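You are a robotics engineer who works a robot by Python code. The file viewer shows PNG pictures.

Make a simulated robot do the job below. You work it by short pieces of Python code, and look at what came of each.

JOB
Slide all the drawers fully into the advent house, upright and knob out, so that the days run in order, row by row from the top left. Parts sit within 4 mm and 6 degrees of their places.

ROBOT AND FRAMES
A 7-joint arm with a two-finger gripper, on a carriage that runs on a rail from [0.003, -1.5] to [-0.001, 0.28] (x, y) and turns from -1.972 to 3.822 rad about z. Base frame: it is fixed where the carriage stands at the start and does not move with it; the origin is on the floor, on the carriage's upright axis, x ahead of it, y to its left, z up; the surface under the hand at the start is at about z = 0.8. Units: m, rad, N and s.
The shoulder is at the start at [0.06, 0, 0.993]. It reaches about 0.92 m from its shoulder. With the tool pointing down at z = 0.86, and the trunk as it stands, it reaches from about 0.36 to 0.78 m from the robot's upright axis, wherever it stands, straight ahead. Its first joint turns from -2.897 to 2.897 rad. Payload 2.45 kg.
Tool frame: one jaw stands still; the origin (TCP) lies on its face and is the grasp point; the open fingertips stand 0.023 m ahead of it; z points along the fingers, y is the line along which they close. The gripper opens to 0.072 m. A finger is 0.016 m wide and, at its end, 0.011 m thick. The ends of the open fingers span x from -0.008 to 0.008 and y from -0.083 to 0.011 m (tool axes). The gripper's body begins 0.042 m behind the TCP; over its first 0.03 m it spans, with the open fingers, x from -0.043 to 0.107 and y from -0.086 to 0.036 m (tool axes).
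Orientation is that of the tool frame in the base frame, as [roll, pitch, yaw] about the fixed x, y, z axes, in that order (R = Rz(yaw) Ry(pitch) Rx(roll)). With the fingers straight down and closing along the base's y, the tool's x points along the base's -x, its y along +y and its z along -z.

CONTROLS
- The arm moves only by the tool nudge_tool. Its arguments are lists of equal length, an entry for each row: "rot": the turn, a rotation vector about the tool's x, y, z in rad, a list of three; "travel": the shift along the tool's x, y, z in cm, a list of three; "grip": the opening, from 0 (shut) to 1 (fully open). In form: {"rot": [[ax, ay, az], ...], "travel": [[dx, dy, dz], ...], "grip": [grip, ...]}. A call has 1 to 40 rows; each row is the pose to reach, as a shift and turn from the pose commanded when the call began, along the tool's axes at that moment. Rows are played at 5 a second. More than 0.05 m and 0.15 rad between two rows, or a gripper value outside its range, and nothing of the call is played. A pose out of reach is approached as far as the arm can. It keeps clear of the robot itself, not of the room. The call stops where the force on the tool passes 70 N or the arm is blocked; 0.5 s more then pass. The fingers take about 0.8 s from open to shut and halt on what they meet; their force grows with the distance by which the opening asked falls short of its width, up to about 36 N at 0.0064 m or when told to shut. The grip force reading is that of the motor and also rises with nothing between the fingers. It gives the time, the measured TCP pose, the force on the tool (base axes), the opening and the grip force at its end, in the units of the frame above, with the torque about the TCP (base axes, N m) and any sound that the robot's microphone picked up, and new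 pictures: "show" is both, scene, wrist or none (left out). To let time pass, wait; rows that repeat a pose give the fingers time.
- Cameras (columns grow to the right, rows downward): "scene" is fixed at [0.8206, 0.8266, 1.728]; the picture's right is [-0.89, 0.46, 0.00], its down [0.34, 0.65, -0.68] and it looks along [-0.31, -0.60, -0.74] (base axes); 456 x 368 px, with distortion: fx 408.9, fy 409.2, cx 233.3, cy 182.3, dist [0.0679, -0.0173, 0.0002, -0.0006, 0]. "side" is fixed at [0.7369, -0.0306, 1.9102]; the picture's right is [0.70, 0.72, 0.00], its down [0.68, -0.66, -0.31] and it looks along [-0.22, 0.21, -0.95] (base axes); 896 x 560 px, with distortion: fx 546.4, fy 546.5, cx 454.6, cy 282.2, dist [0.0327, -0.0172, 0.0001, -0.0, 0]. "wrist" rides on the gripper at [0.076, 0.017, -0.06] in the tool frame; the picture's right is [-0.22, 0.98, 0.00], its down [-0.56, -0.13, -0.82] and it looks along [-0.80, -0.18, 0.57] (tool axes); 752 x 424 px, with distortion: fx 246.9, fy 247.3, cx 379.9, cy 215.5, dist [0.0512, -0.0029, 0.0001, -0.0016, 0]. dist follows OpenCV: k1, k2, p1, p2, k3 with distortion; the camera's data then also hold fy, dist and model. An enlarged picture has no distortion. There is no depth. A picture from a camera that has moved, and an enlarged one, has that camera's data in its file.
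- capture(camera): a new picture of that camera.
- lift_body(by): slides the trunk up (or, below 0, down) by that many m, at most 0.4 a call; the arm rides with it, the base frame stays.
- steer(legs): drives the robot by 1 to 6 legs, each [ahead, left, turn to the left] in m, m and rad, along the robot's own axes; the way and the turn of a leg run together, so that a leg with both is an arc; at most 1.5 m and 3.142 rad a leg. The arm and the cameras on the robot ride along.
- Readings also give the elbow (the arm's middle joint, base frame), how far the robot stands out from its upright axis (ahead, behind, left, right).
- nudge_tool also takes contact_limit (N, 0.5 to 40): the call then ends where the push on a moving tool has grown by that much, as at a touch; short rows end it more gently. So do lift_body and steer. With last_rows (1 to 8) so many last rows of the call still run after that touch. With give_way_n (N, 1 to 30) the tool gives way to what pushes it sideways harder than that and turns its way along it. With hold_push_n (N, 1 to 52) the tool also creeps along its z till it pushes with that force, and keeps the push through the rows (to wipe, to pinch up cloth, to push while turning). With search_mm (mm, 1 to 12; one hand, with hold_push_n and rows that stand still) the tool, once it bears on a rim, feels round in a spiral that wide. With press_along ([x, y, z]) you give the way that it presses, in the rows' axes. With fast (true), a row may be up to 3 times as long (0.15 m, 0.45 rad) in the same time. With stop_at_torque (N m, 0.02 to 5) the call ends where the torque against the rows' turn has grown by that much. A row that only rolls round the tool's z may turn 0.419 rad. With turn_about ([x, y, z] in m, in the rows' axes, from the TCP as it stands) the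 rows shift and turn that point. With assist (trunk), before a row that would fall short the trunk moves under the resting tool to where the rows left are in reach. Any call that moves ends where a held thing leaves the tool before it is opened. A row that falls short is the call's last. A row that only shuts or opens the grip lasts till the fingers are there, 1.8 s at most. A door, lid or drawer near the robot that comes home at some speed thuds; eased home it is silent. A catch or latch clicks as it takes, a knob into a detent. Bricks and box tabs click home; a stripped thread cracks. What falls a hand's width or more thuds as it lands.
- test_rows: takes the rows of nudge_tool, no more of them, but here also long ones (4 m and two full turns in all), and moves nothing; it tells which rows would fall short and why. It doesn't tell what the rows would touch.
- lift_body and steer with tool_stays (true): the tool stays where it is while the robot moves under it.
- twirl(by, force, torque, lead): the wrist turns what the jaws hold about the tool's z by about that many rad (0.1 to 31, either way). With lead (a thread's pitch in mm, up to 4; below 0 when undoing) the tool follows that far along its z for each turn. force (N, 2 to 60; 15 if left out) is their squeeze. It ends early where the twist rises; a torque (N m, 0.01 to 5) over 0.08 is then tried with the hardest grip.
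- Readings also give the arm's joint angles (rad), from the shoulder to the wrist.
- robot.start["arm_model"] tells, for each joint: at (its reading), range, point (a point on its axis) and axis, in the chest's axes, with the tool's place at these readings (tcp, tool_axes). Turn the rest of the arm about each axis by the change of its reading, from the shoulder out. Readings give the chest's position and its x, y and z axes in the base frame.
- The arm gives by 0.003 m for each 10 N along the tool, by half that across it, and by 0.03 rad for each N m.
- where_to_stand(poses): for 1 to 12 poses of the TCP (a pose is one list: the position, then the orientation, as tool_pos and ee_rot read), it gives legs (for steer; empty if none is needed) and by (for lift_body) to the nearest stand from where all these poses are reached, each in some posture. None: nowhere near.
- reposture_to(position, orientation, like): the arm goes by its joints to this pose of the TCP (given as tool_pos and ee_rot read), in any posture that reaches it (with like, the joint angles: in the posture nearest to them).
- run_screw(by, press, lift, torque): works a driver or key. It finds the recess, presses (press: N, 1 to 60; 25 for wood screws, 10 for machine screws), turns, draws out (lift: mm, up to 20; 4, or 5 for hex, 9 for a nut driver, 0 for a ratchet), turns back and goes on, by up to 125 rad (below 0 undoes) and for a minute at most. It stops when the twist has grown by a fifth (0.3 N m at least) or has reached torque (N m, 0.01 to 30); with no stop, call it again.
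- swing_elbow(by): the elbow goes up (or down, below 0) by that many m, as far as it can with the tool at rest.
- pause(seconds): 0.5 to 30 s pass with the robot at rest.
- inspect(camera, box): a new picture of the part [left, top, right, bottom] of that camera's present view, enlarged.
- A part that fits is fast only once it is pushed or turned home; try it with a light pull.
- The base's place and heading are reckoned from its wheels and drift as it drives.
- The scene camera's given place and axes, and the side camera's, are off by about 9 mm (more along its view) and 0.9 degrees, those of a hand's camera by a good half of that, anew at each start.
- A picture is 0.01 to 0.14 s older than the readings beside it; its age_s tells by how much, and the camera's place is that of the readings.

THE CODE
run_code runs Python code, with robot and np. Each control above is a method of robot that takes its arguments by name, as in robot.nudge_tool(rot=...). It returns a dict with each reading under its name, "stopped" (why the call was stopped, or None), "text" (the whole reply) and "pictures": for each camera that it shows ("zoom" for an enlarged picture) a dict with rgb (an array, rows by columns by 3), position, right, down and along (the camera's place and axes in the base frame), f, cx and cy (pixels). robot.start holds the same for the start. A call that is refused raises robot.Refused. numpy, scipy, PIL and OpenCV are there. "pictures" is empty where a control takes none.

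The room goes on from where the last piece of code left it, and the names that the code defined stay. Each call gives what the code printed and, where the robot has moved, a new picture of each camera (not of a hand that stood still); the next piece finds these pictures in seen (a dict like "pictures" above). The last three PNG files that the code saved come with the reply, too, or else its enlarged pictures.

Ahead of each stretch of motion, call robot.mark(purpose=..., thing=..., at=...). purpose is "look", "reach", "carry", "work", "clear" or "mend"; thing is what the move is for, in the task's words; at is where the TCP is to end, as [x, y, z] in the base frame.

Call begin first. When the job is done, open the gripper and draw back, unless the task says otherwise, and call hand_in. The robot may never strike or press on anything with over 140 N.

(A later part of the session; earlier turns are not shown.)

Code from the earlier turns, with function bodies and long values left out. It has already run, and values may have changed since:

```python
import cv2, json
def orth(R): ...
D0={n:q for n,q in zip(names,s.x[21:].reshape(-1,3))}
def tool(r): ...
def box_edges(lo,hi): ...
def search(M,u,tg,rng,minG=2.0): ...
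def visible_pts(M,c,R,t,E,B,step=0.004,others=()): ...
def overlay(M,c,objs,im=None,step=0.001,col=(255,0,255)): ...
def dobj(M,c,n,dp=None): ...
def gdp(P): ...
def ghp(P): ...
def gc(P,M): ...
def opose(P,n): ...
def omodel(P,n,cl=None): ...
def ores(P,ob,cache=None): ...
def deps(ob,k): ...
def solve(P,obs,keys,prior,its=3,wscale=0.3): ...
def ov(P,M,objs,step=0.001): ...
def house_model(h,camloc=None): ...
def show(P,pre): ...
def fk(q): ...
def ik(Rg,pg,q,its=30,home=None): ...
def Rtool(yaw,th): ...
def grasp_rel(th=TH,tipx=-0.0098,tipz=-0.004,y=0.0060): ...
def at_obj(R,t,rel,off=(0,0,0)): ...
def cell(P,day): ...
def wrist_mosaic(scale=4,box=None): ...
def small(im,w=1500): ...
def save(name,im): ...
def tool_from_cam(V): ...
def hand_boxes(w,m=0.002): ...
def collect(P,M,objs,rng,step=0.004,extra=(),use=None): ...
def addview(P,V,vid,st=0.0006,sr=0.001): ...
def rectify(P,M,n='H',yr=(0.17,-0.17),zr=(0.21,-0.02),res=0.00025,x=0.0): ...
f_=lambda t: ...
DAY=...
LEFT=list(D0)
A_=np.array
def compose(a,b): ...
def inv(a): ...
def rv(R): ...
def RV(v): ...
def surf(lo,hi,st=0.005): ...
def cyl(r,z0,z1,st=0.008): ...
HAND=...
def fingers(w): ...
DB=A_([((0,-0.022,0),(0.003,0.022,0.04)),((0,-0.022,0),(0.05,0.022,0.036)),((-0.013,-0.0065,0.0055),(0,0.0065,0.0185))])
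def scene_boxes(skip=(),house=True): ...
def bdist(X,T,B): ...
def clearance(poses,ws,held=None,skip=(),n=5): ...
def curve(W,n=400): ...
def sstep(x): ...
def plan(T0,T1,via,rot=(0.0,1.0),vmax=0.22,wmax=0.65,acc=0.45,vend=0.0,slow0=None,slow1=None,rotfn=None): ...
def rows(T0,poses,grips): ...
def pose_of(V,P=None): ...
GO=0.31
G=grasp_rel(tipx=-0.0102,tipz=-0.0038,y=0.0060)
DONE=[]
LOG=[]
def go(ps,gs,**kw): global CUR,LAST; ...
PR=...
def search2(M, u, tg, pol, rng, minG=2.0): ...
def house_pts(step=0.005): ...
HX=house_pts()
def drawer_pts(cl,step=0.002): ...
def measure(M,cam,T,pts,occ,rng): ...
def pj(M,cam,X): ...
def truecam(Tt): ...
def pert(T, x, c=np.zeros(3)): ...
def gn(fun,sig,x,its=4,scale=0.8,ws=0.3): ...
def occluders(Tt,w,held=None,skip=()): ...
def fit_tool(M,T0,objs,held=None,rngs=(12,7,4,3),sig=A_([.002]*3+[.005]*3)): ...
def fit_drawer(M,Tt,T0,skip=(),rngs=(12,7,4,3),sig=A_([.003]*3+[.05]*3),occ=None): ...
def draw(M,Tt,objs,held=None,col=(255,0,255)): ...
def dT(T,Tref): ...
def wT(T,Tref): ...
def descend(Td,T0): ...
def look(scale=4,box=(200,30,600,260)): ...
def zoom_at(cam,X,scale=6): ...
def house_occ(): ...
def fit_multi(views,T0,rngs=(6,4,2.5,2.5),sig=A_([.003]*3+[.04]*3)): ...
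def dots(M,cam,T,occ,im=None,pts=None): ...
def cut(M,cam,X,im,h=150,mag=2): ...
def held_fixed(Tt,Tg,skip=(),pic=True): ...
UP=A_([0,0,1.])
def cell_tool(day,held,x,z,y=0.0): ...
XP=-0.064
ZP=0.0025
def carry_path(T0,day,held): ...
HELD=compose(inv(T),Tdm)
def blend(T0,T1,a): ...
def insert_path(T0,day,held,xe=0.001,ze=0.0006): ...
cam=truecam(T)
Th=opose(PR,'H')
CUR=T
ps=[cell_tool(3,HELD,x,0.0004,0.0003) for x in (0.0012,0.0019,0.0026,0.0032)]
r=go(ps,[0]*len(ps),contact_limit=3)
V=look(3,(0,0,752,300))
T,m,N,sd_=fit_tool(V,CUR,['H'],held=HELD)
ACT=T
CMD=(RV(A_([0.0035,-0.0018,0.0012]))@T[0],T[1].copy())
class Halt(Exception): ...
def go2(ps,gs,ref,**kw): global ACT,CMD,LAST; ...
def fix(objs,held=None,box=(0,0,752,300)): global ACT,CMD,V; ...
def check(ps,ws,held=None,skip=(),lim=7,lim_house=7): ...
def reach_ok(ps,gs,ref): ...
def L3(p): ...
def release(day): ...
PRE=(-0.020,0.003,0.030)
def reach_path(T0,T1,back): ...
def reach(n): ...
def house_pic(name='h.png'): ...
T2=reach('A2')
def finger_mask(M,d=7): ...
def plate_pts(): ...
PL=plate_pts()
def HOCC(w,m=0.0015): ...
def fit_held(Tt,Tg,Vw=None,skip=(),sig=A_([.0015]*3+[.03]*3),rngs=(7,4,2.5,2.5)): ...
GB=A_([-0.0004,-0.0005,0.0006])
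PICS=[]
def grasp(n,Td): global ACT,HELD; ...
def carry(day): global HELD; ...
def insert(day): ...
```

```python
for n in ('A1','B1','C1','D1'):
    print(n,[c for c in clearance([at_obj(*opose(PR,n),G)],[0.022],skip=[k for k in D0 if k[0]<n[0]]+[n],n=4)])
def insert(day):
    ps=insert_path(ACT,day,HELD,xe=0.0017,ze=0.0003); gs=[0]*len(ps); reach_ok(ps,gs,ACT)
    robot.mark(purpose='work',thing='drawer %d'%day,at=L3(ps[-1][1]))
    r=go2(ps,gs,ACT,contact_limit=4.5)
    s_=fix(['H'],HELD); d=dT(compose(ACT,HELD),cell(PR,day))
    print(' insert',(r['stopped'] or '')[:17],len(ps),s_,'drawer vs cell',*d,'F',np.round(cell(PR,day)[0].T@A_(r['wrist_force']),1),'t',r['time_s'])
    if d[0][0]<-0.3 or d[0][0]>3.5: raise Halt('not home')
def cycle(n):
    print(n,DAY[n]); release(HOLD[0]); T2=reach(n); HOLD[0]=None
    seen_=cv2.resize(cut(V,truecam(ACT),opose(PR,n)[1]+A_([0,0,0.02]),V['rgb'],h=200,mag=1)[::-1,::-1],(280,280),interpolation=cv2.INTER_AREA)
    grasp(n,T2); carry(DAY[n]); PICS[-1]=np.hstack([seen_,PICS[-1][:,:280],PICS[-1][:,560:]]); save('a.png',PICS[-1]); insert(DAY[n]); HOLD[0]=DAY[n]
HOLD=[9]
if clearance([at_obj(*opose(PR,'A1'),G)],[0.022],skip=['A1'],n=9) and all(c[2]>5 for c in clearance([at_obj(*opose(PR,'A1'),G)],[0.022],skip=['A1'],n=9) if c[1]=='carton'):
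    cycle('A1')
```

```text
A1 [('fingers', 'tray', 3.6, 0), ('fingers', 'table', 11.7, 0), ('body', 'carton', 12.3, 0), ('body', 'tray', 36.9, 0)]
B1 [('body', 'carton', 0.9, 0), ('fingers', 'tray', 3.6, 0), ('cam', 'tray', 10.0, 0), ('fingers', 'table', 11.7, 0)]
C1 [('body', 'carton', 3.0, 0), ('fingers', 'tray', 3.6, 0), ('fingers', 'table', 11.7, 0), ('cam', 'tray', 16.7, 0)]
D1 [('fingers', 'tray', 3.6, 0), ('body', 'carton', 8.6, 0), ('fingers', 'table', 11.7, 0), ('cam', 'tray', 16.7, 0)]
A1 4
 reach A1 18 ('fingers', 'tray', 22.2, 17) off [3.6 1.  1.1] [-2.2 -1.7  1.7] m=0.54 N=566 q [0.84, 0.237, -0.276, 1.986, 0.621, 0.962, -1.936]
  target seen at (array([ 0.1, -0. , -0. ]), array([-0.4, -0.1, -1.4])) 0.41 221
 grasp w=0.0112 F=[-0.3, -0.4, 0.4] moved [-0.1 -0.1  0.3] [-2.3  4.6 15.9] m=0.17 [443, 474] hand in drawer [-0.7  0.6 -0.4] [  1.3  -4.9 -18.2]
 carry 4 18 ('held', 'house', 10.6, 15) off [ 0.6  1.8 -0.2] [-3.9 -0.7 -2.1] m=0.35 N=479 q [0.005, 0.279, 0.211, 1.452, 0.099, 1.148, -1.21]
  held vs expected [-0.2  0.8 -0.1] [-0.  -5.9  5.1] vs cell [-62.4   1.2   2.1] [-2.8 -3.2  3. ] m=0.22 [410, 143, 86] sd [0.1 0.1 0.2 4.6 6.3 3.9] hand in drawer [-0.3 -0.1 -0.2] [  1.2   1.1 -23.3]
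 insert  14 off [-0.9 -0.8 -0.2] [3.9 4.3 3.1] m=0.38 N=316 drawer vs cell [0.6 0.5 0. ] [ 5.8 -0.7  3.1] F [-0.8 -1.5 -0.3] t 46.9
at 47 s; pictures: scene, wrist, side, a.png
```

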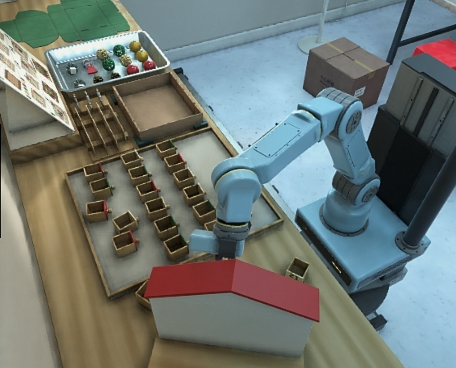

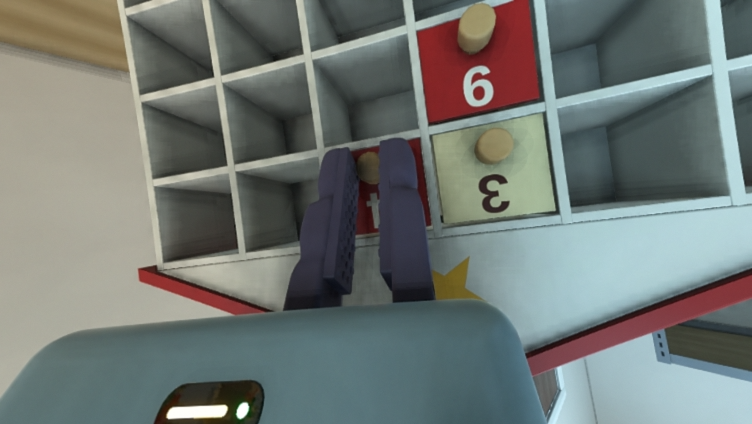

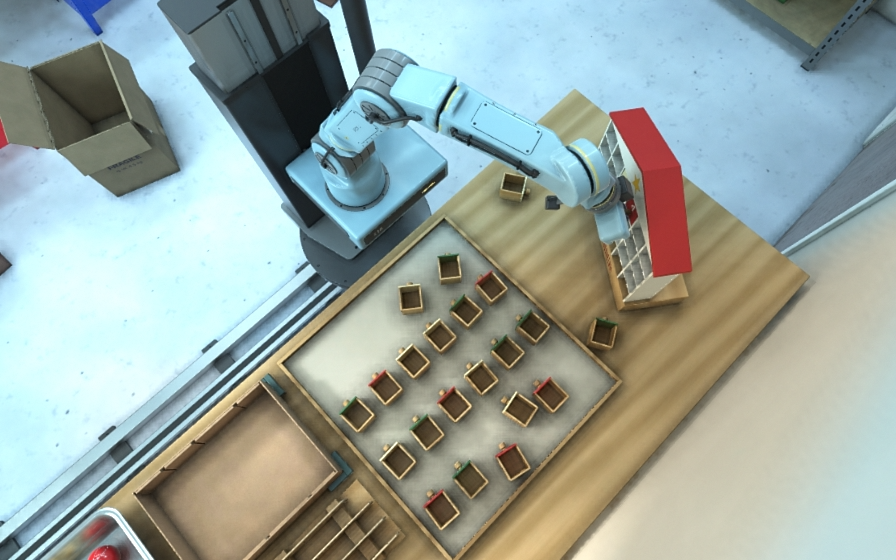

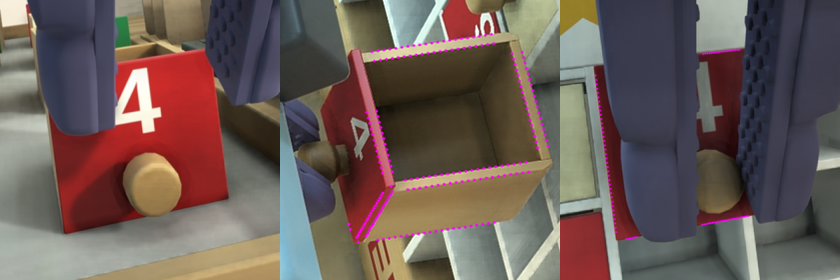

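```python
Xb=ACT[1]+ACT[0]@A_([0,-0.04,-0.06]); ims=[]
for cam in ('scene','side'):
    M,cm=zoom_at(cam,Xb); im=M['rgb'].copy()
    for a,b in box_edges((-0.023,-0.086,-0.08),(0.023,0.036,-0.042)):
        u=pj(M,cm,A_([a,b])@ACT[0].T+ACT[1]); cv2.line(im,tuple(u[0].round().astype(int)),tuple(u[1].round().astype(int)),(255,255,0),1,cv2.LINE_AA)
    ims.append(cut(M,cm,Xb,im,h=180,mag=2)[:700])
save('body.png',np.hstack(ims)[100:650])
cycle('A4')
release(13); T2=reach('A5'); HOLD[0]=None
save('b.png',small(V['rgb'][::-1,::-1][200:800,700:1700],700))
```

```text
A4 13
 reach A4 18 ('fingers', 'A4', 23.8, 17) off [ 0.8 -2.7 -0.2] [-2.5 -2.8  0.9] m=0.42 N=694 q [0.422, -0.122, 0.267, 2.417, -0.848, 0.443, 1.018]
  target seen at (array([-0.1,  0.1,  0.1]), array([ 0.3, -0.1, -1.1])) 0.28 266
 grasp w=0.0114 F=[0.0, 0.6, 0.0] moved [ 0.3  1.3 -0. ] [ -1.8 -12.6 -11.2] m=0.21 [447, 504] hand in drawer [-0.5 -0.4  0.7] [ 0.5 13.8  9.7]
 carry 13 19 ('held', 'house', 14.0, 16) off [-0.3  1.1  0.4] [-1.4  0.6 -0.7] m=0.22 N=293 q [-0.552, 0.11, -0.138, 1.957, 0.36, 0.716, -1.094]
  held vs expected [ 0.2  0.1 -0.4] [ 0.7 -2.2 -3.8] vs cell [-63.1   0.9   2.5] [ 0.4 -0.7 -4.5] m=0.22 [429, 0, 86] sd [0.2 0.2 0.2 5.6 7.2 5.2] hand in drawer [-0.7 -0.6  1.1] [-0.3 16.  13.5]
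 insert  15 off [-0.8 -1.1 -0.6] [-0.4 -0.7  0.8] m=0.63 N=249 drawer vs cell [ 0.3  0.  -0.3] [-0.8 -0.   0.8] F [-1.4 -0.3  1.2] t 61.8
 reach A5 17 ('fingers', 'A5', 23.8, 16) off [-0.3 -1.9 -0.6] [ 3.4  0.7 -0.8] m=0.39 N=490 q [-0.173, -0.086, 0.073, 2.384, -1.054, 0.723, 1.386]
  target seen at (array([ 0.3, -0. , -0.1]), array([-0. ,  0.1, -1.2])) 0.3 269
at 67 s; pictures: scene, wrist, side, body.png, a.png, b.png
```

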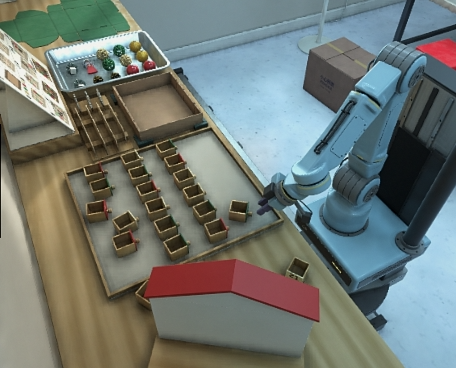

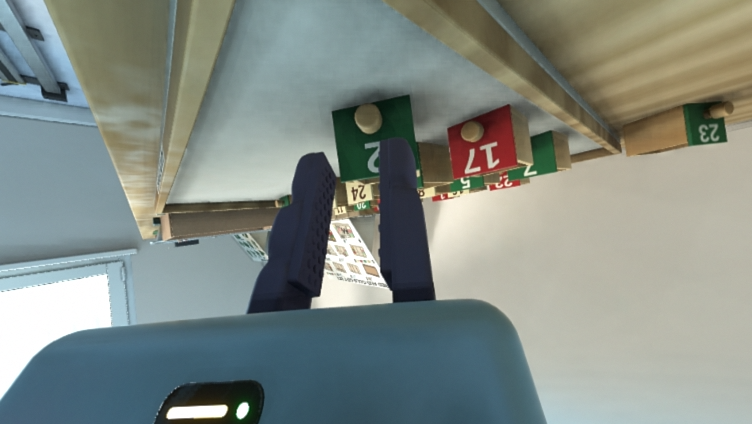

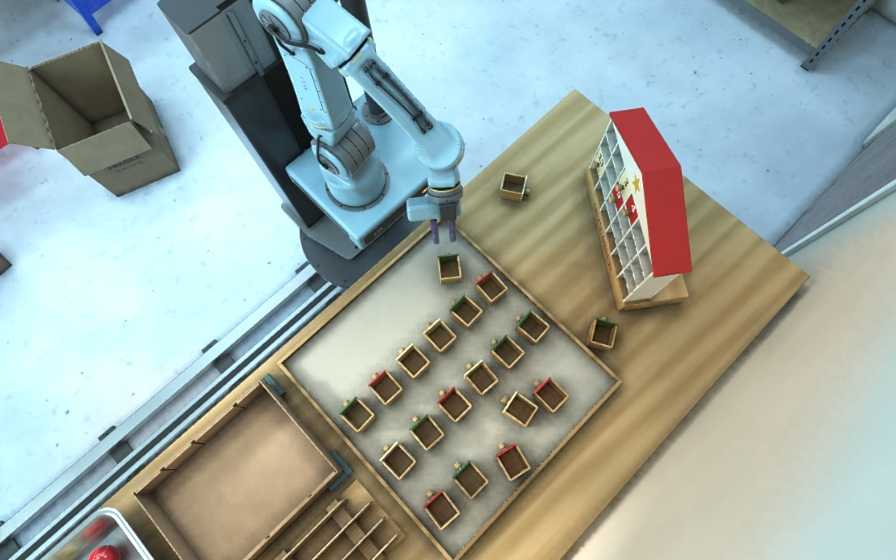

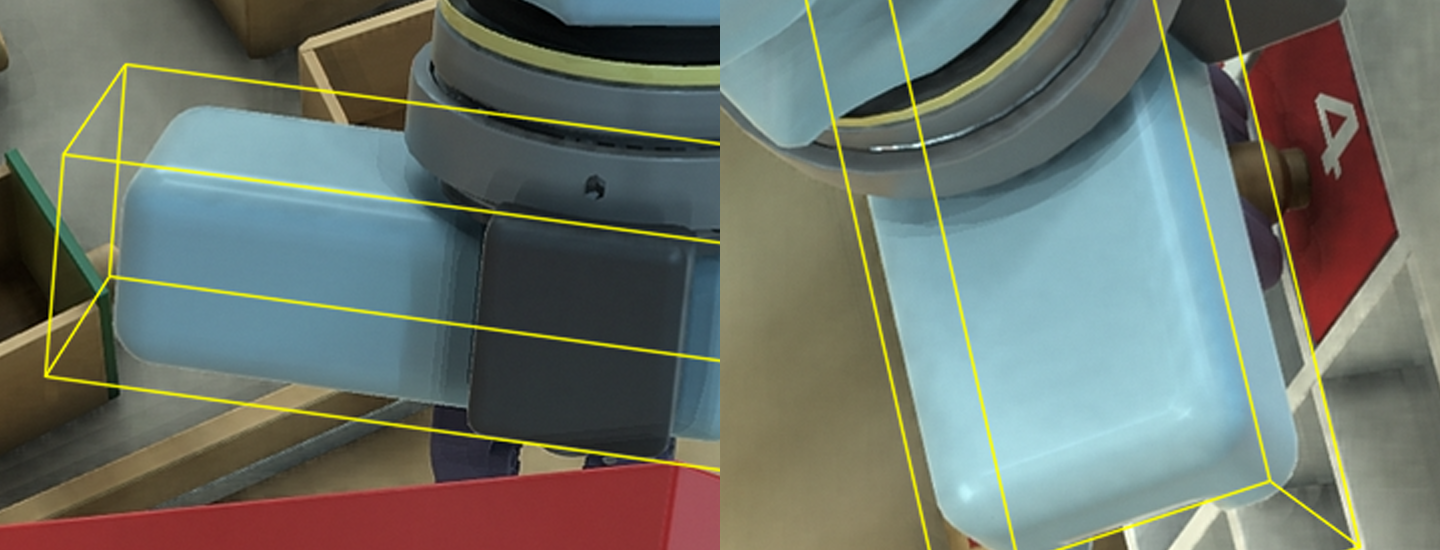

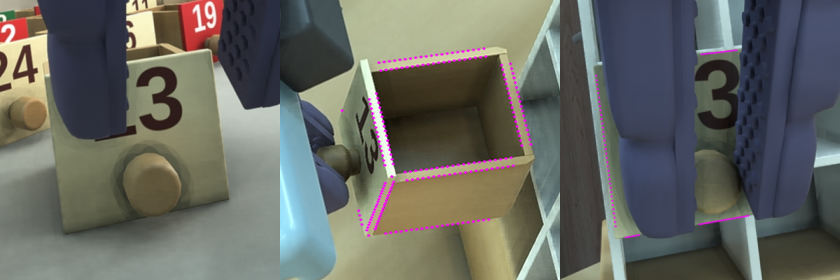

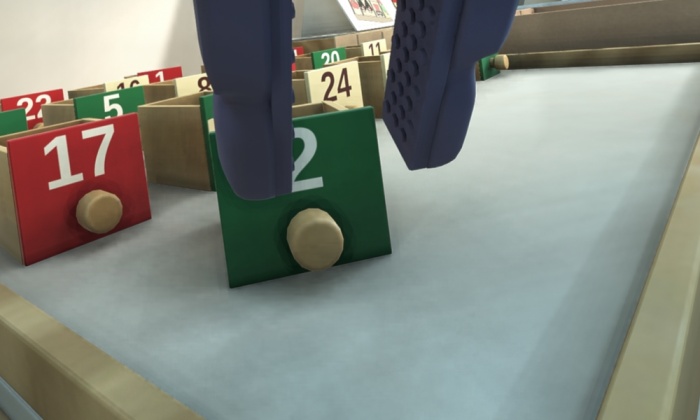

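```python
DAY['A5']=2;DAY['E1']=23
HAND['body']=surf(A_((-0.022,-0.080,-0.078)),A_((0.022,0.035,-0.042)),0.008)
HAND['box']=surf(A_((-0.043,-0.019,-0.08)),A_((-0.02,0.025,-0.042)))
for n in LEFT:
    if n[0]!='E':
        c=[c for c in clearance([at_obj(*opose(PR,n),G)],[0.022],skip=[k for k in D0 if k[0]<n[0]]+[n],n=6) if c[:2] not in (('fingers','tray'),('fingers','table')) and c[2]<12]
        if c: print(n,c)
c=[c for c in clearance([at_obj(*opose(PR,'A5'),G)],[0.022],skip=['A5'],n=6) if c[0]=='cam']
if c and c[0][2]<2.5: raise Halt(c)
robot.mark(purpose='reach',thing='drawer 2',at=L3(at_obj(*T2,G)[1]))
grasp('A5',T2); carry(2); insert(2); HOLD[0]=2
p0=PICS[-1]
cycle('B6')
save('a.png',np.vstack([p0,PICS[-1]]))
```

```text
B1 [('body', 'carton', 6.9, 0), ('cam', 'tray', 10.0, 0)]
B3 [('cam', 'tray', 11.1, 0)]
B4 [('cam', 'tray', 11.7, 0)]
B5 [('cam', 'tray', 9.0, 0)]
B6 [('cam', 'tray', 3.7, 0)]
C1 [('body', 'carton', 9.0, 0)]
C6 [('cam', 'tray', 5.4, 0)]
D3 [('body', 'D4', 8.9, 0)]
D5 [('fingers', 'D4', 8.1, 0)]
 grasp w=0.0107 F=[-0.1, -0.3, -0.5] moved [-0.1  1.9  0.1] [  0.9 -14.2 -20.7] m=0.18 [374, 502] hand in drawer [ 0.1 -1.1  0.9] [-0.8 14.9 21.5]
 carry 2 18 ('held', 'house', 10.6, 15) off [-1.4  1.   1.4] [-5.2  3.5  3.3] m=0.28 N=550 q [-0.621, 0.131, -0.347, 1.641, 0.197, 1.115, -1.19]
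  held vs expected [-0.7 -0.5 -1.1] [-4.2  1.6 -0.9] vs cell [-64.9   1.2   2.6] [-4.4  7.8  2.4] m=0.17 [405, 233, 89] sd [0.1 0.1 0.2 4.5 6.3 4.2] hand in drawer [ 0.7 -0.7  2.1] [ 3.5 13.2 22.5]
 insert stopped in row 14 15 off [ 0.8  0.2 -1.8] [ 1.3 -3.9 -3.7] m=0.40 N=464 drawer vs cell [-8.  -0.4 -1. ] [-2.5 -3.3 -3.7] F [0.  0.  0.2] t 76.2
Traceback (most recent call last):
  File "code32", line 12, in <module>
    grasp('A5',T2); carry(2); insert(2); HOLD[0]=2
                              ~~~~~~^^^
  File "code30", line 10, in insert
    if d[0][0]<-0.3 or d[0][0]>3.5: raise Halt('not home')
                                    ^^^^^^^^^^^^^^^^^^^^^^
Halt: not home
at 76 s; pictures: scene, wrist, side, 382_zoom.png, 383_zoom.png, 384_zoom.png
```

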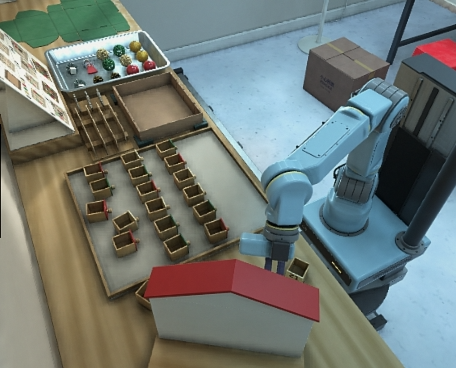

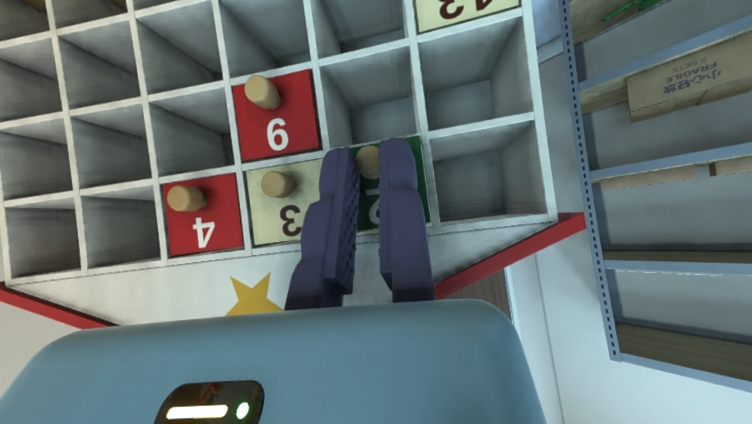

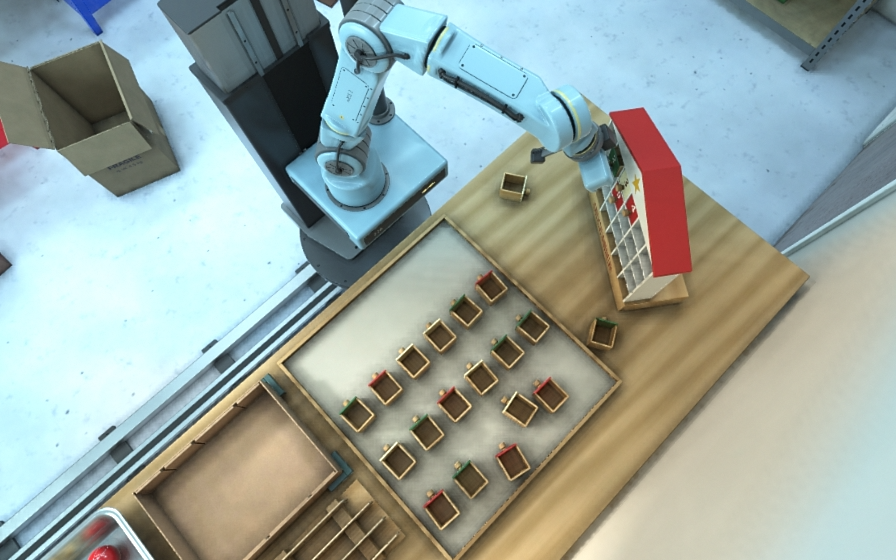

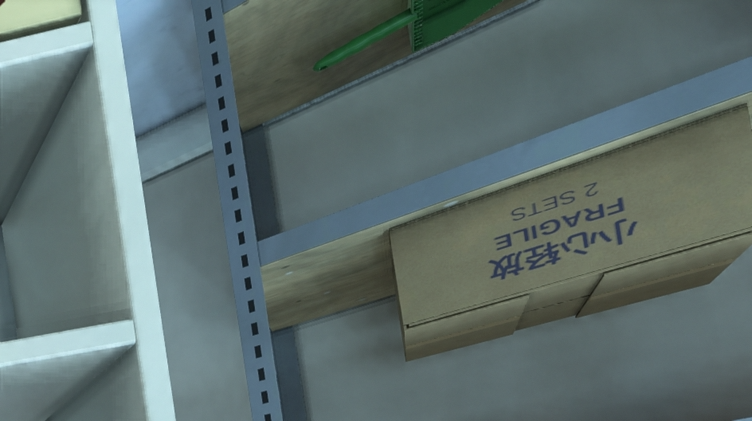

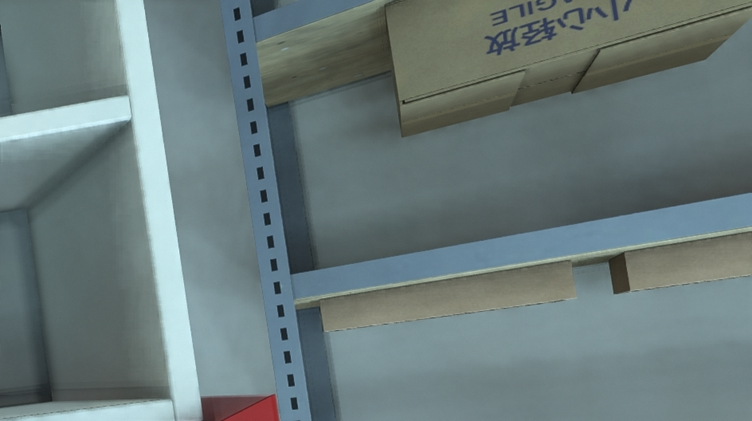

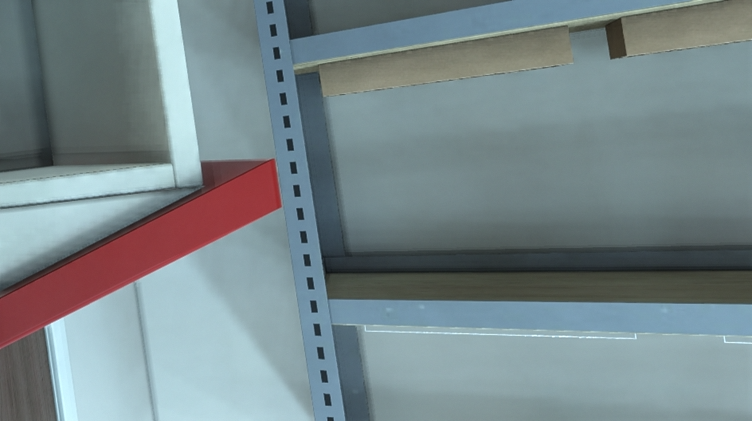

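```python
def finish(day,zt=None):
    D=compose(inv(cell(PR,day)),compose(ACT,HELD)); x0,y0,z0=D[1]
    zt=min(max(z0+0.0012,0.0002),0.0009) if z0<0.0009 else 0.0006
    yt=0.0
    xs=np.linspace(x0,0.002,max(3,int(np.ceil((0.002-x0)/0.004))+1)); xs[0]=x0+0.0003
    ps=[compose(compose(cell(PR,day),(D[0],A_([x,yt,zt]))),inv(HELD)) for x in xs]
    robot.mark(purpose='work',thing='drawer %d'%day,at=L3(ps[-1][1]))
    r=go2(ps,[0]*len(ps),ACT,contact_limit=6)
    s_=fix(['H'],HELD); d=dT(compose(ACT,HELD),cell(PR,day))
    print(' finish',(r['stopped'] or '')[:17],len(ps),s_,'drawer vs cell',*d,'F',np.round(cell(PR,day)[0].T@A_(r['wrist_force']),1))
    if d[0][0]<-0.5 or d[0][0]>3.5: raise Halt('not home')
def insert(day):
    ps=insert_path(ACT,day,HELD,xe=0.002,ze=0.0008); gs=[0]*len(ps); reach_ok(ps,gs,ACT)
    robot.mark(purpose='work',thing='drawer %d'%day,at=L3(ps[-1][1]))
    r=go2(ps,gs,ACT,contact_limit=6)
    s_=fix(['H'],HELD); d=dT(compose(ACT,HELD),cell(PR,day))
    print(' insert',(r['stopped'] or '')[:17],len(ps),s_,'drawer vs cell',*d,'F',np.round(cell(PR,day)[0].T@A_(r['wrist_force']),1),'t',r['time_s'])
    if -25<d[0][0]<-0.5: finish(day)
    elif d[0][0]<-0.5 or d[0][0]>3.5: raise Halt('not home')
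save('a.png',PICS[-1])
finish(2); HOLD[0]=2
cycle('B6')
```

```text
finish stopped in row 4: 4 off [-0.1 -0.1  0.4] [-0.9  1.6 -0.9] m=0.40 N=413 drawer vs cell [ 0.2 -0.   0.4] [-1.7 -1.6 -4.6] F [-0.1 -0.7 -1.2]
B6 17
 reach B6 13 ('fingers', 'B6', 23.8, 12) off [ 2.5 -0.7  0.4] [5.2 0.5 0.9] m=0.45 N=583 q [-0.414, 0.016, -0.389, 2.271, -0.29, 0.293, 0.227]
  target seen at (array([-0.1, -0. ,  0. ]), array([-0.5, -0. , -2.7])) 0.34 220
 grasp w=0.0110 F=[0.0, -0.4, 0.4] moved [0.3 1.3 0.3] [  3.8 -10.   -8.8] m=0.19 [484, 482] hand in drawer [-0.8 -0.9 -0.4] [-7.3  8.8  7.4]
 carry 17 13 ('held', 'house', 14.0, 10) off [-0.7  1.3  0. ] [-2.2  0.3  0.8] m=0.42 N=300 q [-0.195, 0.41, -0.162, 1.527, 0.387, 1.063, -1.524]
  held vs expected [ 0.8 -0.2 -0.1] [-0.3 -0.5  0.9] vs cell [-62.7   1.1   2.3] [-1.3  1.5  1.7] m=0.18 [403, 0, 96] sd [0.2 0.1 0.2 4.7 7.5 4.1] hand in drawer [-1.5 -0.7 -0.3] [-7.   9.3  6.5]
 insert  15 off [-1.2 -0.8 -0.2] [-2.8 -0.4  1.2] m=0.57 N=210 drawer vs cell [0.5 0.5 0.6] [-1.9  2.   1.2] F [-3.2  1.7 -0.8] t 90.3
at 90 s; pictures: scene, wrist, side, a.png
```

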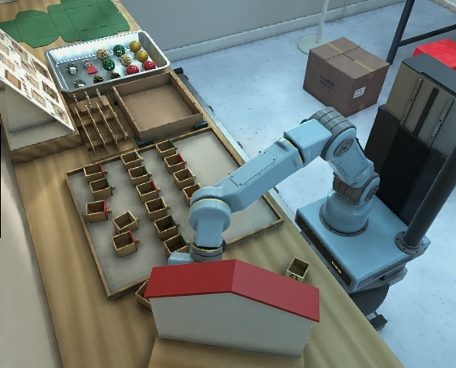

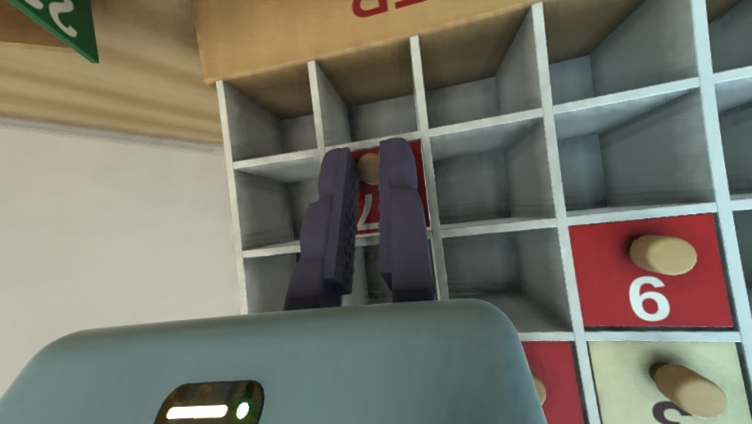

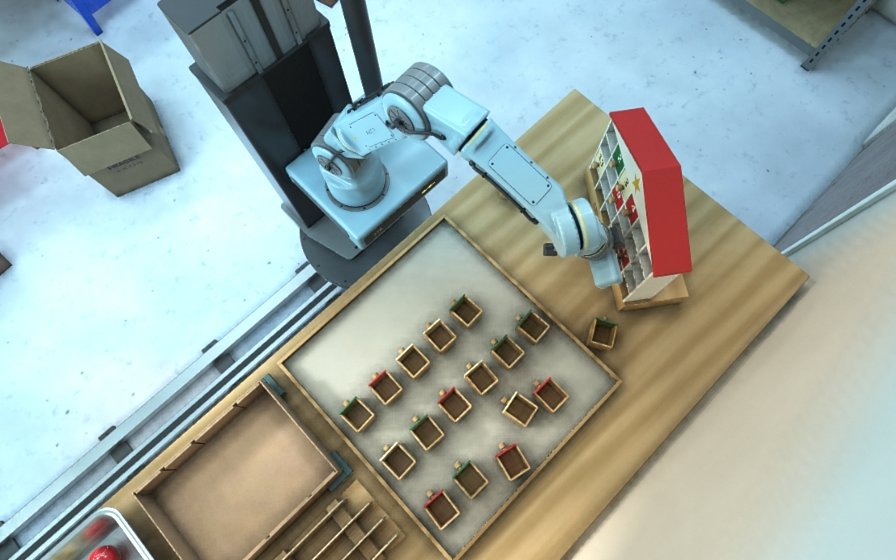

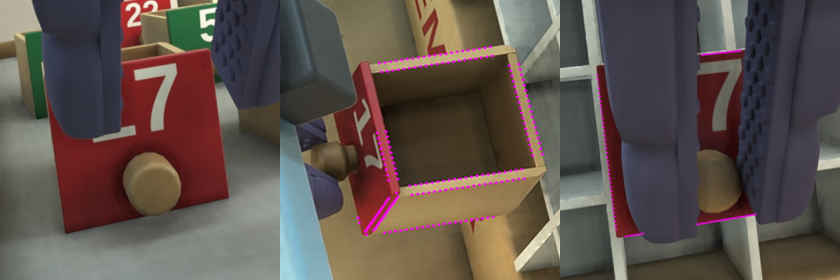

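```python
def house_check():
    Th=opose(PR,'H'); M,cm=zoom_at('side',Th[1]+A_([0,0,0.1]),2.6); x=np.zeros(3)
    occ=[ACT+(HOCC(0.03),)]+[cell(PR,d)+(DB[2:]+A_([[-.001]*3,[.001]*3]),) for d in DONE]
    keep=(HX[2][:,1]!=0); pts=tuple(a[keep] for a in HX)
    for rng in (2,1.5):
        T=pert(Th,A_([x[0],x[1],0,0,0,x[2]])); Xl,w,nn,wt=measure(M,cm,T,pts,occ,rng)
        def fun(x):
            T=pert(Th,A_([x[0],x[1],0,0,0,x[2]])); return ((pj(M,cm,Xl@T[0].T+T[1])-w)*nn).sum(1)*wt
        x,m,N,sd_=gn(fun,A_([.001,.001,.005]),x,scale=0.5)
    return np.round(x*1000,1),round(m,2),N
def insert(day):
    ps=insert_path(ACT,day,HELD,xe=0.0014,ze=0.0008); gs=[0]*len(ps); reach_ok(ps,gs,ACT)
    robot.mark(purpose='work',thing='drawer %d'%day,at=L3(ps[-1][1]))
    r=go2(ps,gs,ACT,contact_limit=6)
    s_=fix(['H'],HELD); d=dT(compose(ACT,HELD),cell(PR,day))
    print(' insert',(r['stopped'] or '')[:17],len(ps),s_,'drawer vs cell',*d,'F',np.round(cell(PR,day)[0].T@A_(r['wrist_force']),1),'t',r['time_s'])
    if -25<d[0][0]<-1.0: finish(day)
    elif d[0][0]<-1.0 or d[0][0]>3.5: raise Halt('not home')
def cycle(n):
    print(n,DAY[n]); release(HOLD[0]); HOLD[0]=None; T2=reach(n)
    hc=house_check(); print('  house',hc)
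    if np.abs(hc[0][:2]).max()>1.0: raise Halt('house moved')
    seen_=cv2.resize(cut(V,truecam(ACT),opose(PR,n)[1]+A_([0,0,0.02]),V['rgb'],h=200,mag=1)[::-1,::-1],(280,280),interpolation=cv2.INTER_AREA)
    grasp(n,T2); carry(DAY[n]); PICS[-1]=np.hstack([seen_,PICS[-1][:,:280],PICS[-1][:,560:]]); save('a.png',PICS[-1]); insert(DAY[n]); HOLD[0]=DAY[n]
def run(ns):
    k=len(PICS)
    try:
        for n in ns: cycle(n)
    finally:
        L=[p for p in PICS[k:] if p.shape==PICS[-1].shape] or PICS[-1:]
        save('a.png',small(np.vstack(L),630))
run(['B5','B4','B3'])
```

```text
B5 15
 reach B5 13 ('fingers', 'B5', 24.1, 12) off [-1.9 -5.9 -0.2] [8.2 0.6 5.5] m=0.65 N=461 q [-0.152, 0.042, -0.433, 2.241, 0.552, 0.398, -0.984]
  target seen at (array([ 1.2,  0.1, -0.6]), array([-0.4,  0.6, -0.8])) 0.56 226
  house (array([-0.1,  0.2, -0.4]), np.float64(0.09), 318)
 grasp w=0.0109 F=[0.9, 0.0, -0.9] moved [-1.1  0.5  0.7] [ 0.2 -2.  -2.7] m=0.20 [483, 477] hand in drawer [ 3.3 -0.8 -4. ] [-3.2  2.1  0.1]
Traceback (most recent call last):
  File "code34", line 29, in run
    for n in ns: cycle(n)
                 ~~~~~^^^
  File "code34", line 25, in cycle
    grasp(n,T2); carry(DAY[n]); PICS[-1]=np.hstack([seen_,PICS[-1][:,:280],PICS[-1][:,560:]]); save('a.png',PICS[-1]); insert(DAY[n]); HOLD[0]=DAY[n]
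                 ~~~~~^^^^^^^^
  File "code29", line 51, in carry
    print(' carry',day,len(ps),c,fix(['H'],HELD),'q',r['joint angles'])
                                 ~~~^^^^^^^^^^^^
  File "code28", line 19, in fix
    if m>0.9 or N<100 or np.abs(e2[0]).max()>4.5 or np.abs(e2[1]).max()>12: raise Halt(('fix',e,e2,m,N))
                                                                            ^^^^^^^^^^^^^^^^^^^^^^^^^^^^
Halt: ('fix', (array([1. , 7.2, 1.6]), array([-1.8, -0.7,  0.8])), (array([ -6. , -10.6,  -0.9]), array([1.1, 1. , 0.4])), np.float64(0.8212264272118278), 49)
at 100 s; pictures: scene, wrist, side, a.png
```

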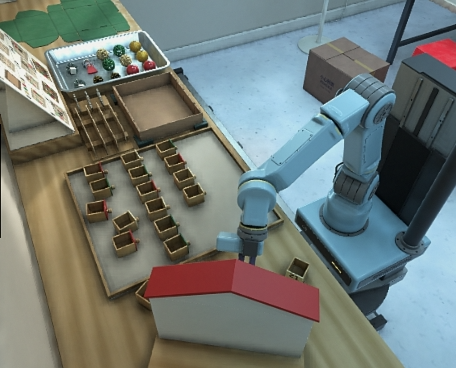

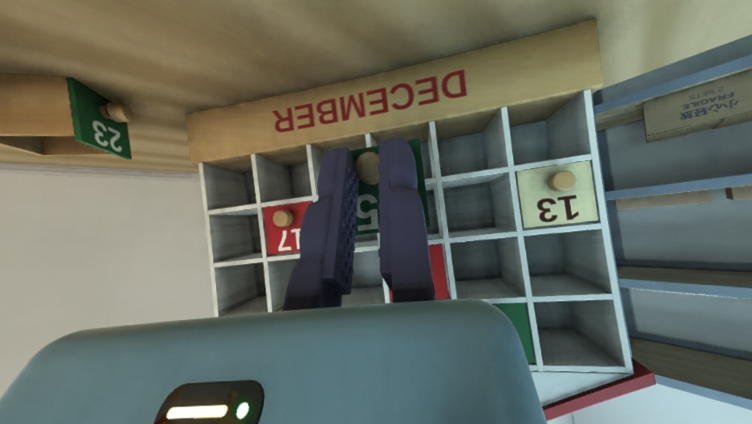

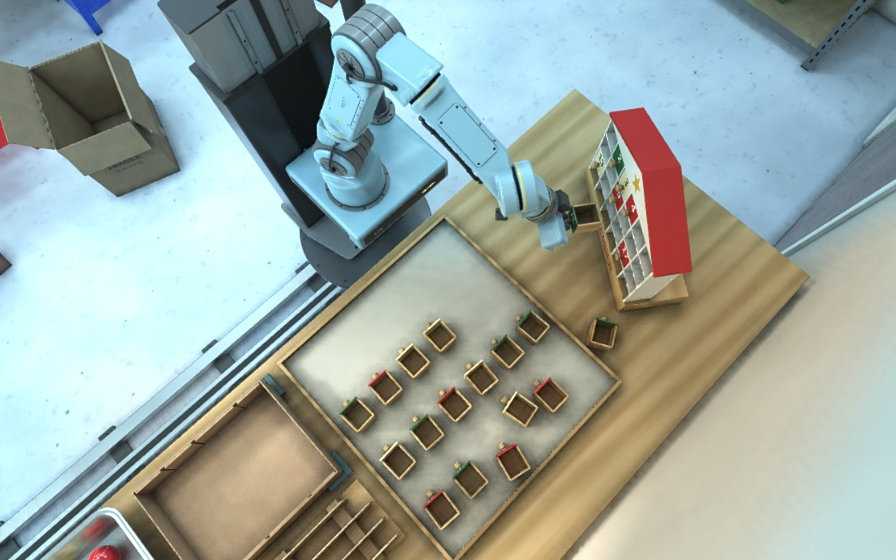

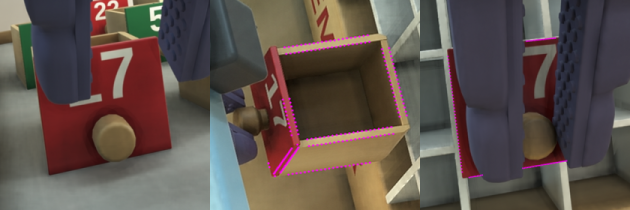

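```python
for Tp,r in LOG[-7:]:
    print(wT(tool(r),Tp),r['stopped'],r['time_s'],r['joint angles'],r['chest position'],r['wrist_force'])
print(LAST['text'])
T0=blend(tool(LAST),tool_from_cam(V),0.5); print(wT(tool(LAST),tool_from_cam(V)))
T,m,N,sd_=fit_tool(V,T0,['H'],held=HELD,rngs=(14,8,4,3)); print(wT(T,T0),wT(T,ACT),m,N)
HN=inv((G[0],G[1]+A_([-0.0006,-0.0006,0.0004])))
Te=compose(T,HN); Tdm,m,N,sd_,im=fit_held(T,Te,V,sig=A_([.003]*3+[.04]*3),rngs=(10,7,4,2.5,2.5))
print(dT(Tdm,Te),dT(Tdm,cell(PR,15)),m,N)
save('a.png',im)
```

```text
(array([-0.8,  0.5, -2.3]), array([-7.7, -3.5, -4.1])) None 84.0 [-0.405, 0.11, -0.407, 2.281, -0.194, 0.173, 0.197] [-0.0011, 0.2512, 0.7932] [0.0, -0.4, 0.4]
(array([ 0.6,  0.4, -1.1]), array([-2.6, -2. , -2.7])) None 87.1 [-0.195, 0.41, -0.162, 1.527, 0.387, 1.063, -1.524] [-0.0011, 0.2512, 0.7928] [-0.1, 0.1, -1.1]
(array([ 0.1, -1.9, -0.7]), array([-4.4, -0.1, -0.2])) None 90.3 [-0.269, 0.527, -0.164, 1.339, 0.34, 1.086, -1.4] [-0.0012, 0.2511, 0.7928] [-3.2, -1.6, -0.8]
(array([ 1.7, -2.1, -2.4]), array([ 3.3, -3.1, -3.4])) None 92.1 [-0.236, 0.475, -0.152, 1.422, 0.36, 1.068, -1.443] [-0.0011, 0.2512, 0.7928] [1.1, -0.2, 0.7]
(array([ 2.9, -0. ,  0. ]), array([ 4.6, -0.9,  1.6])) None 95.1 [-0.152, 0.042, -0.433, 2.241, 0.552, 0.398, -0.984] [-0.0011, 0.2512, 0.7928] [0.5, -0.5, 0.1]
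(array([ 0.1, -0.3, -2.6]), array([-7.5, -0.2, -9.3])) None 96.9 [-0.086, 0.134, -0.367, 2.248, 0.82, 0.319, -1.204] [-0.0011, 0.2512, 0.7928] [0.9, 0.0, -0.9]
(array([  0.1, -19.3,  -9.5]), array([-2.3, -2. , -1.5])) None 100.0 [-0.443, 0.255, -0.304, 1.824, 0.517, 0.878, -1.487] [-0.0011, 0.2512, 0.7934] [-0.4, 0.3, -0.7]
time_s: 100.0
tool_pos: [0.551, 0.4221, 0.9083]
ee_rot: [-3.134, 0.608, -2.187]
wrist_force: [-0.4, 0.3, -0.7]
moment: [-0.02, -0.02, 0.01]
width: 0.0109
gripper_force: 36.7
joint angles: [-0.443, 0.255, -0.304, 1.824, 0.517, 0.878, -1.487]
elbow: [0.1883, 0.3026, 1.1794]
joints allow a turn about the tool's z of: [5.934, -2.793]
trunk travel left (down, up): [-0.276, 0.314]
robot x, y, heading: [-0.0022, 0.2514, 0.005]
stands out: [0.611, 0.228, 0.24, 1.961]
chest position: [-0.0011, 0.2512, 0.7934]
chest axes: [[1.0, 0.0069, 0.0], [-0.0069, 1.0, 0.0], [0.0, 0.0, 1.0]]
(array([ 0.6, -1.8,  0.2]), array([ 1.1, -0.8, -3.8]))
(array([-1.8,  0.7, -0.7]), array([-0.6,  2.8,  1.1])) (array([ 5.2, 18.5,  1.8]), array([-3.5,  1.2,  1.5])) 0.3054035646090778 249
(array([-1.4, -0.1,  0.8]), array([ 0.6, -1.9,  2.5])) (array([-77.2,  -9. , -11.5]), array([-3.7,  3.8,  4. ])) 0.11161591545583315 [412, 0, 90]
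at 100 s; pictures: a.png
```

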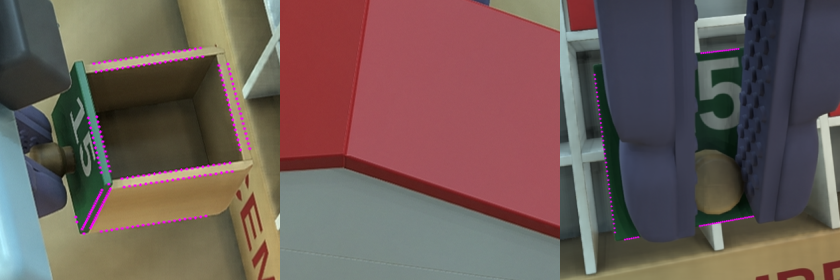

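```python
print('singular values',np.linalg.svd(CMD[0])[1],np.linalg.svd(HELD[0])[1],np.linalg.svd(T[0])[1])
def compose(a,b): return orth(a[0]@b[0]),a[1]+a[0]@b[1]
def blend(T0,T1,a): return orth(RV(a*rv(T1[0]@T0[0].T))@T0[0]),T0[1]+a*(T1[1]-T0[1])
def pert(T,x,c=np.zeros(3)):
    Q=RV(x[3:]); return T[0]@Q,T[1]+T[0]@(x[:3]+c-Q@c)
ACT=(orth(T[0]),T[1].copy()); CMD=(ACT[0].copy(),ACT[1].copy()); HELD=compose(inv(ACT),Tdm)
def line_up(day):
    global HELD
    Te=compose(ACT,HELD); Tdm,m,N,sd_,im=fit_held(ACT,Te,V); PICS.append(im)
    HELD=compose(inv(ACT),Tdm); d=dT(Tdm,Te)
    print('  held vs expected',*d,'vs cell',*dT(Tdm,cell(PR,day)),'m=%.2f'%m,N,'hand in drawer',*wT(inv(HELD),G))
    if m>0.6 or np.abs(d[0]).max()>2.5 or np.abs(d[1]).max()>45 or N[0]<120: raise Halt('held fit')
    e=dT(Tdm,cell(PR,day))[0]
    if e[0]>-57 or abs(e[1])>6 or abs(e[2]-2.5)>6: raise Halt('off the cell')
T1=cell_tool(15,HELD,XP,ZP); ps=plan(ACT,T1,[T1[1]-cell(PR,15)[0][:,0]*0.008],vmax=0.08); print(len(ps),check(ps,[0.011]*len(ps),HELD))
robot.mark(purpose='carry',thing='drawer 15',at=L3(T1[1]))
r=go2(ps,[0]*len(ps),ACT); print(fix(['H'],HELD)); line_up(15); save('a.png',PICS[-1]); insert(15); HOLD[0]=15
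def carry(day):
    ps=carry_path(CMD,day,HELD); gs=[0]*len(ps)
    c=check(ps[2:],[0.011]*len(ps),HELD); reach_ok(ps,gs,CMD)
    robot.mark(purpose='carry',thing='drawer %d'%day,at=L3(ps[-1][1]))
    r=go2(ps,gs,CMD)
    if r['stopped'] or r['width']<0.009: raise Halt(r['text'])
    print(' carry',day,len(ps),c,fix(['H'],HELD),'q',r['joint angles']); line_up(day)
run(['B4'])
```

```text
singular values [0.8038 0.8021 0.7599] [0.9299 0.9292 0.9124] [1. 1. 1.]
3 ('held', 'k9', 13.0, 2)
off [-3.  -1.2  0.3] [ 1.5 -4.4 -6. ] m=0.36 N=281
  held vs expected [ 0.3 -0.  -0.1] [-1.   0.2 -0.4] vs cell [-66.4   1.5   2.8] [-3.7 -3.5 -6.4] m=0.17 [413, 0, 89] hand in drawer [ 0.6 -0.4 -0.2] [ 0.4  1.6 -2.1]
 insert stopped in row 15 15 off [-0.1 -1.   0.6] [5.1 3.4 1.5] m=0.78 N=318 drawer vs cell [-0.3 -0.2  1.4] [ 5.7 -2.2  1.5] F [-1.1  0.9 -0.4] t 104.5
B4 24
 reach B4 14 ('fingers', 'B4', 23.8, 13) off [ 0.3 -1.7 -0.4] [-0.1  1.4 -4.2] m=0.42 N=546 q [-0.112, 0.094, -0.583, 2.192, 0.667, 0.478, -1.206]
  target seen at (array([-0.1,  0. ,  0. ]), array([-0.3,  0.1, -1.5])) 0.39 281
  house (array([-0.1,  0.2, -0.5]), np.float64(0.09), 315)
 grasp w=0.0109 F=[-0.1, 0.5, 0.2] moved [0.1 0.6 0.3] [-0.7  3.4 10.5] m=0.13 [447, 480] hand in drawer [-0.9 -0.4 -0. ] [ 1.9 -3.2 -9. ]
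 carry 24 14 ('held', 'house', 13.2, 11) off [-1.9  0.5  1.5] [ 0.6  2.6 -2.2] m=0.38 N=173 q [-0.215, 0.543, -0.304, 1.471, 0.545, 1.096, -1.693]
  held vs expected [ 0.  -0.1 -0.6] [-9.2 -8.9 -5.7] vs cell [-64.7   1.8   3.3] [-6.8 -7.9 -7.8] m=0.16 [395, 0, 100] hand in drawer [-0.7 -0.6  0.8] [11.1  5.7 -3.4]
Traceback (most recent call last):
  File "code34", line 29, in run
    for n in ns: cycle(n)
                 ~~~~~^^^
  File "code34", line 25, in cycle
    grasp(n,T2); carry(DAY[n]); PICS[-1]=np.hstack([seen_,PICS[-1][:,:280],PICS[-1][:,560:]]); save('a.png',PICS[-1]); insert(DAY[n]); HOLD[0]=DAY[n]
                                                                                                                       ~~~~~~^^^^^^^^
  File "code34", line 16, in insert
    s_=fix(['H'],HELD); d=dT(compose(ACT,HELD),cell(PR,day))
  File "code28", line 19, in fix
    if m>0.9 or N<100 or np.abs(e2[0]).max()>4.5 or np.abs(e2[1]).max()>12: raise Halt(('fix',e,e2,m,N))
                                                                            ^^^^^^^^^^^^^^^^^^^^^^^^^^^^
Halt: ('fix', (array([ 0.2, -1.8,  0.6]), array([ 2.9, -1.2,  0.5])), (array([-0.5,  1. ,  1.2]), array([-2.2,  2.2,  1.8])), np.float64(0.3537560569716267), 92)
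at 118 s; pictures: scene, wrist, side, a.png
```

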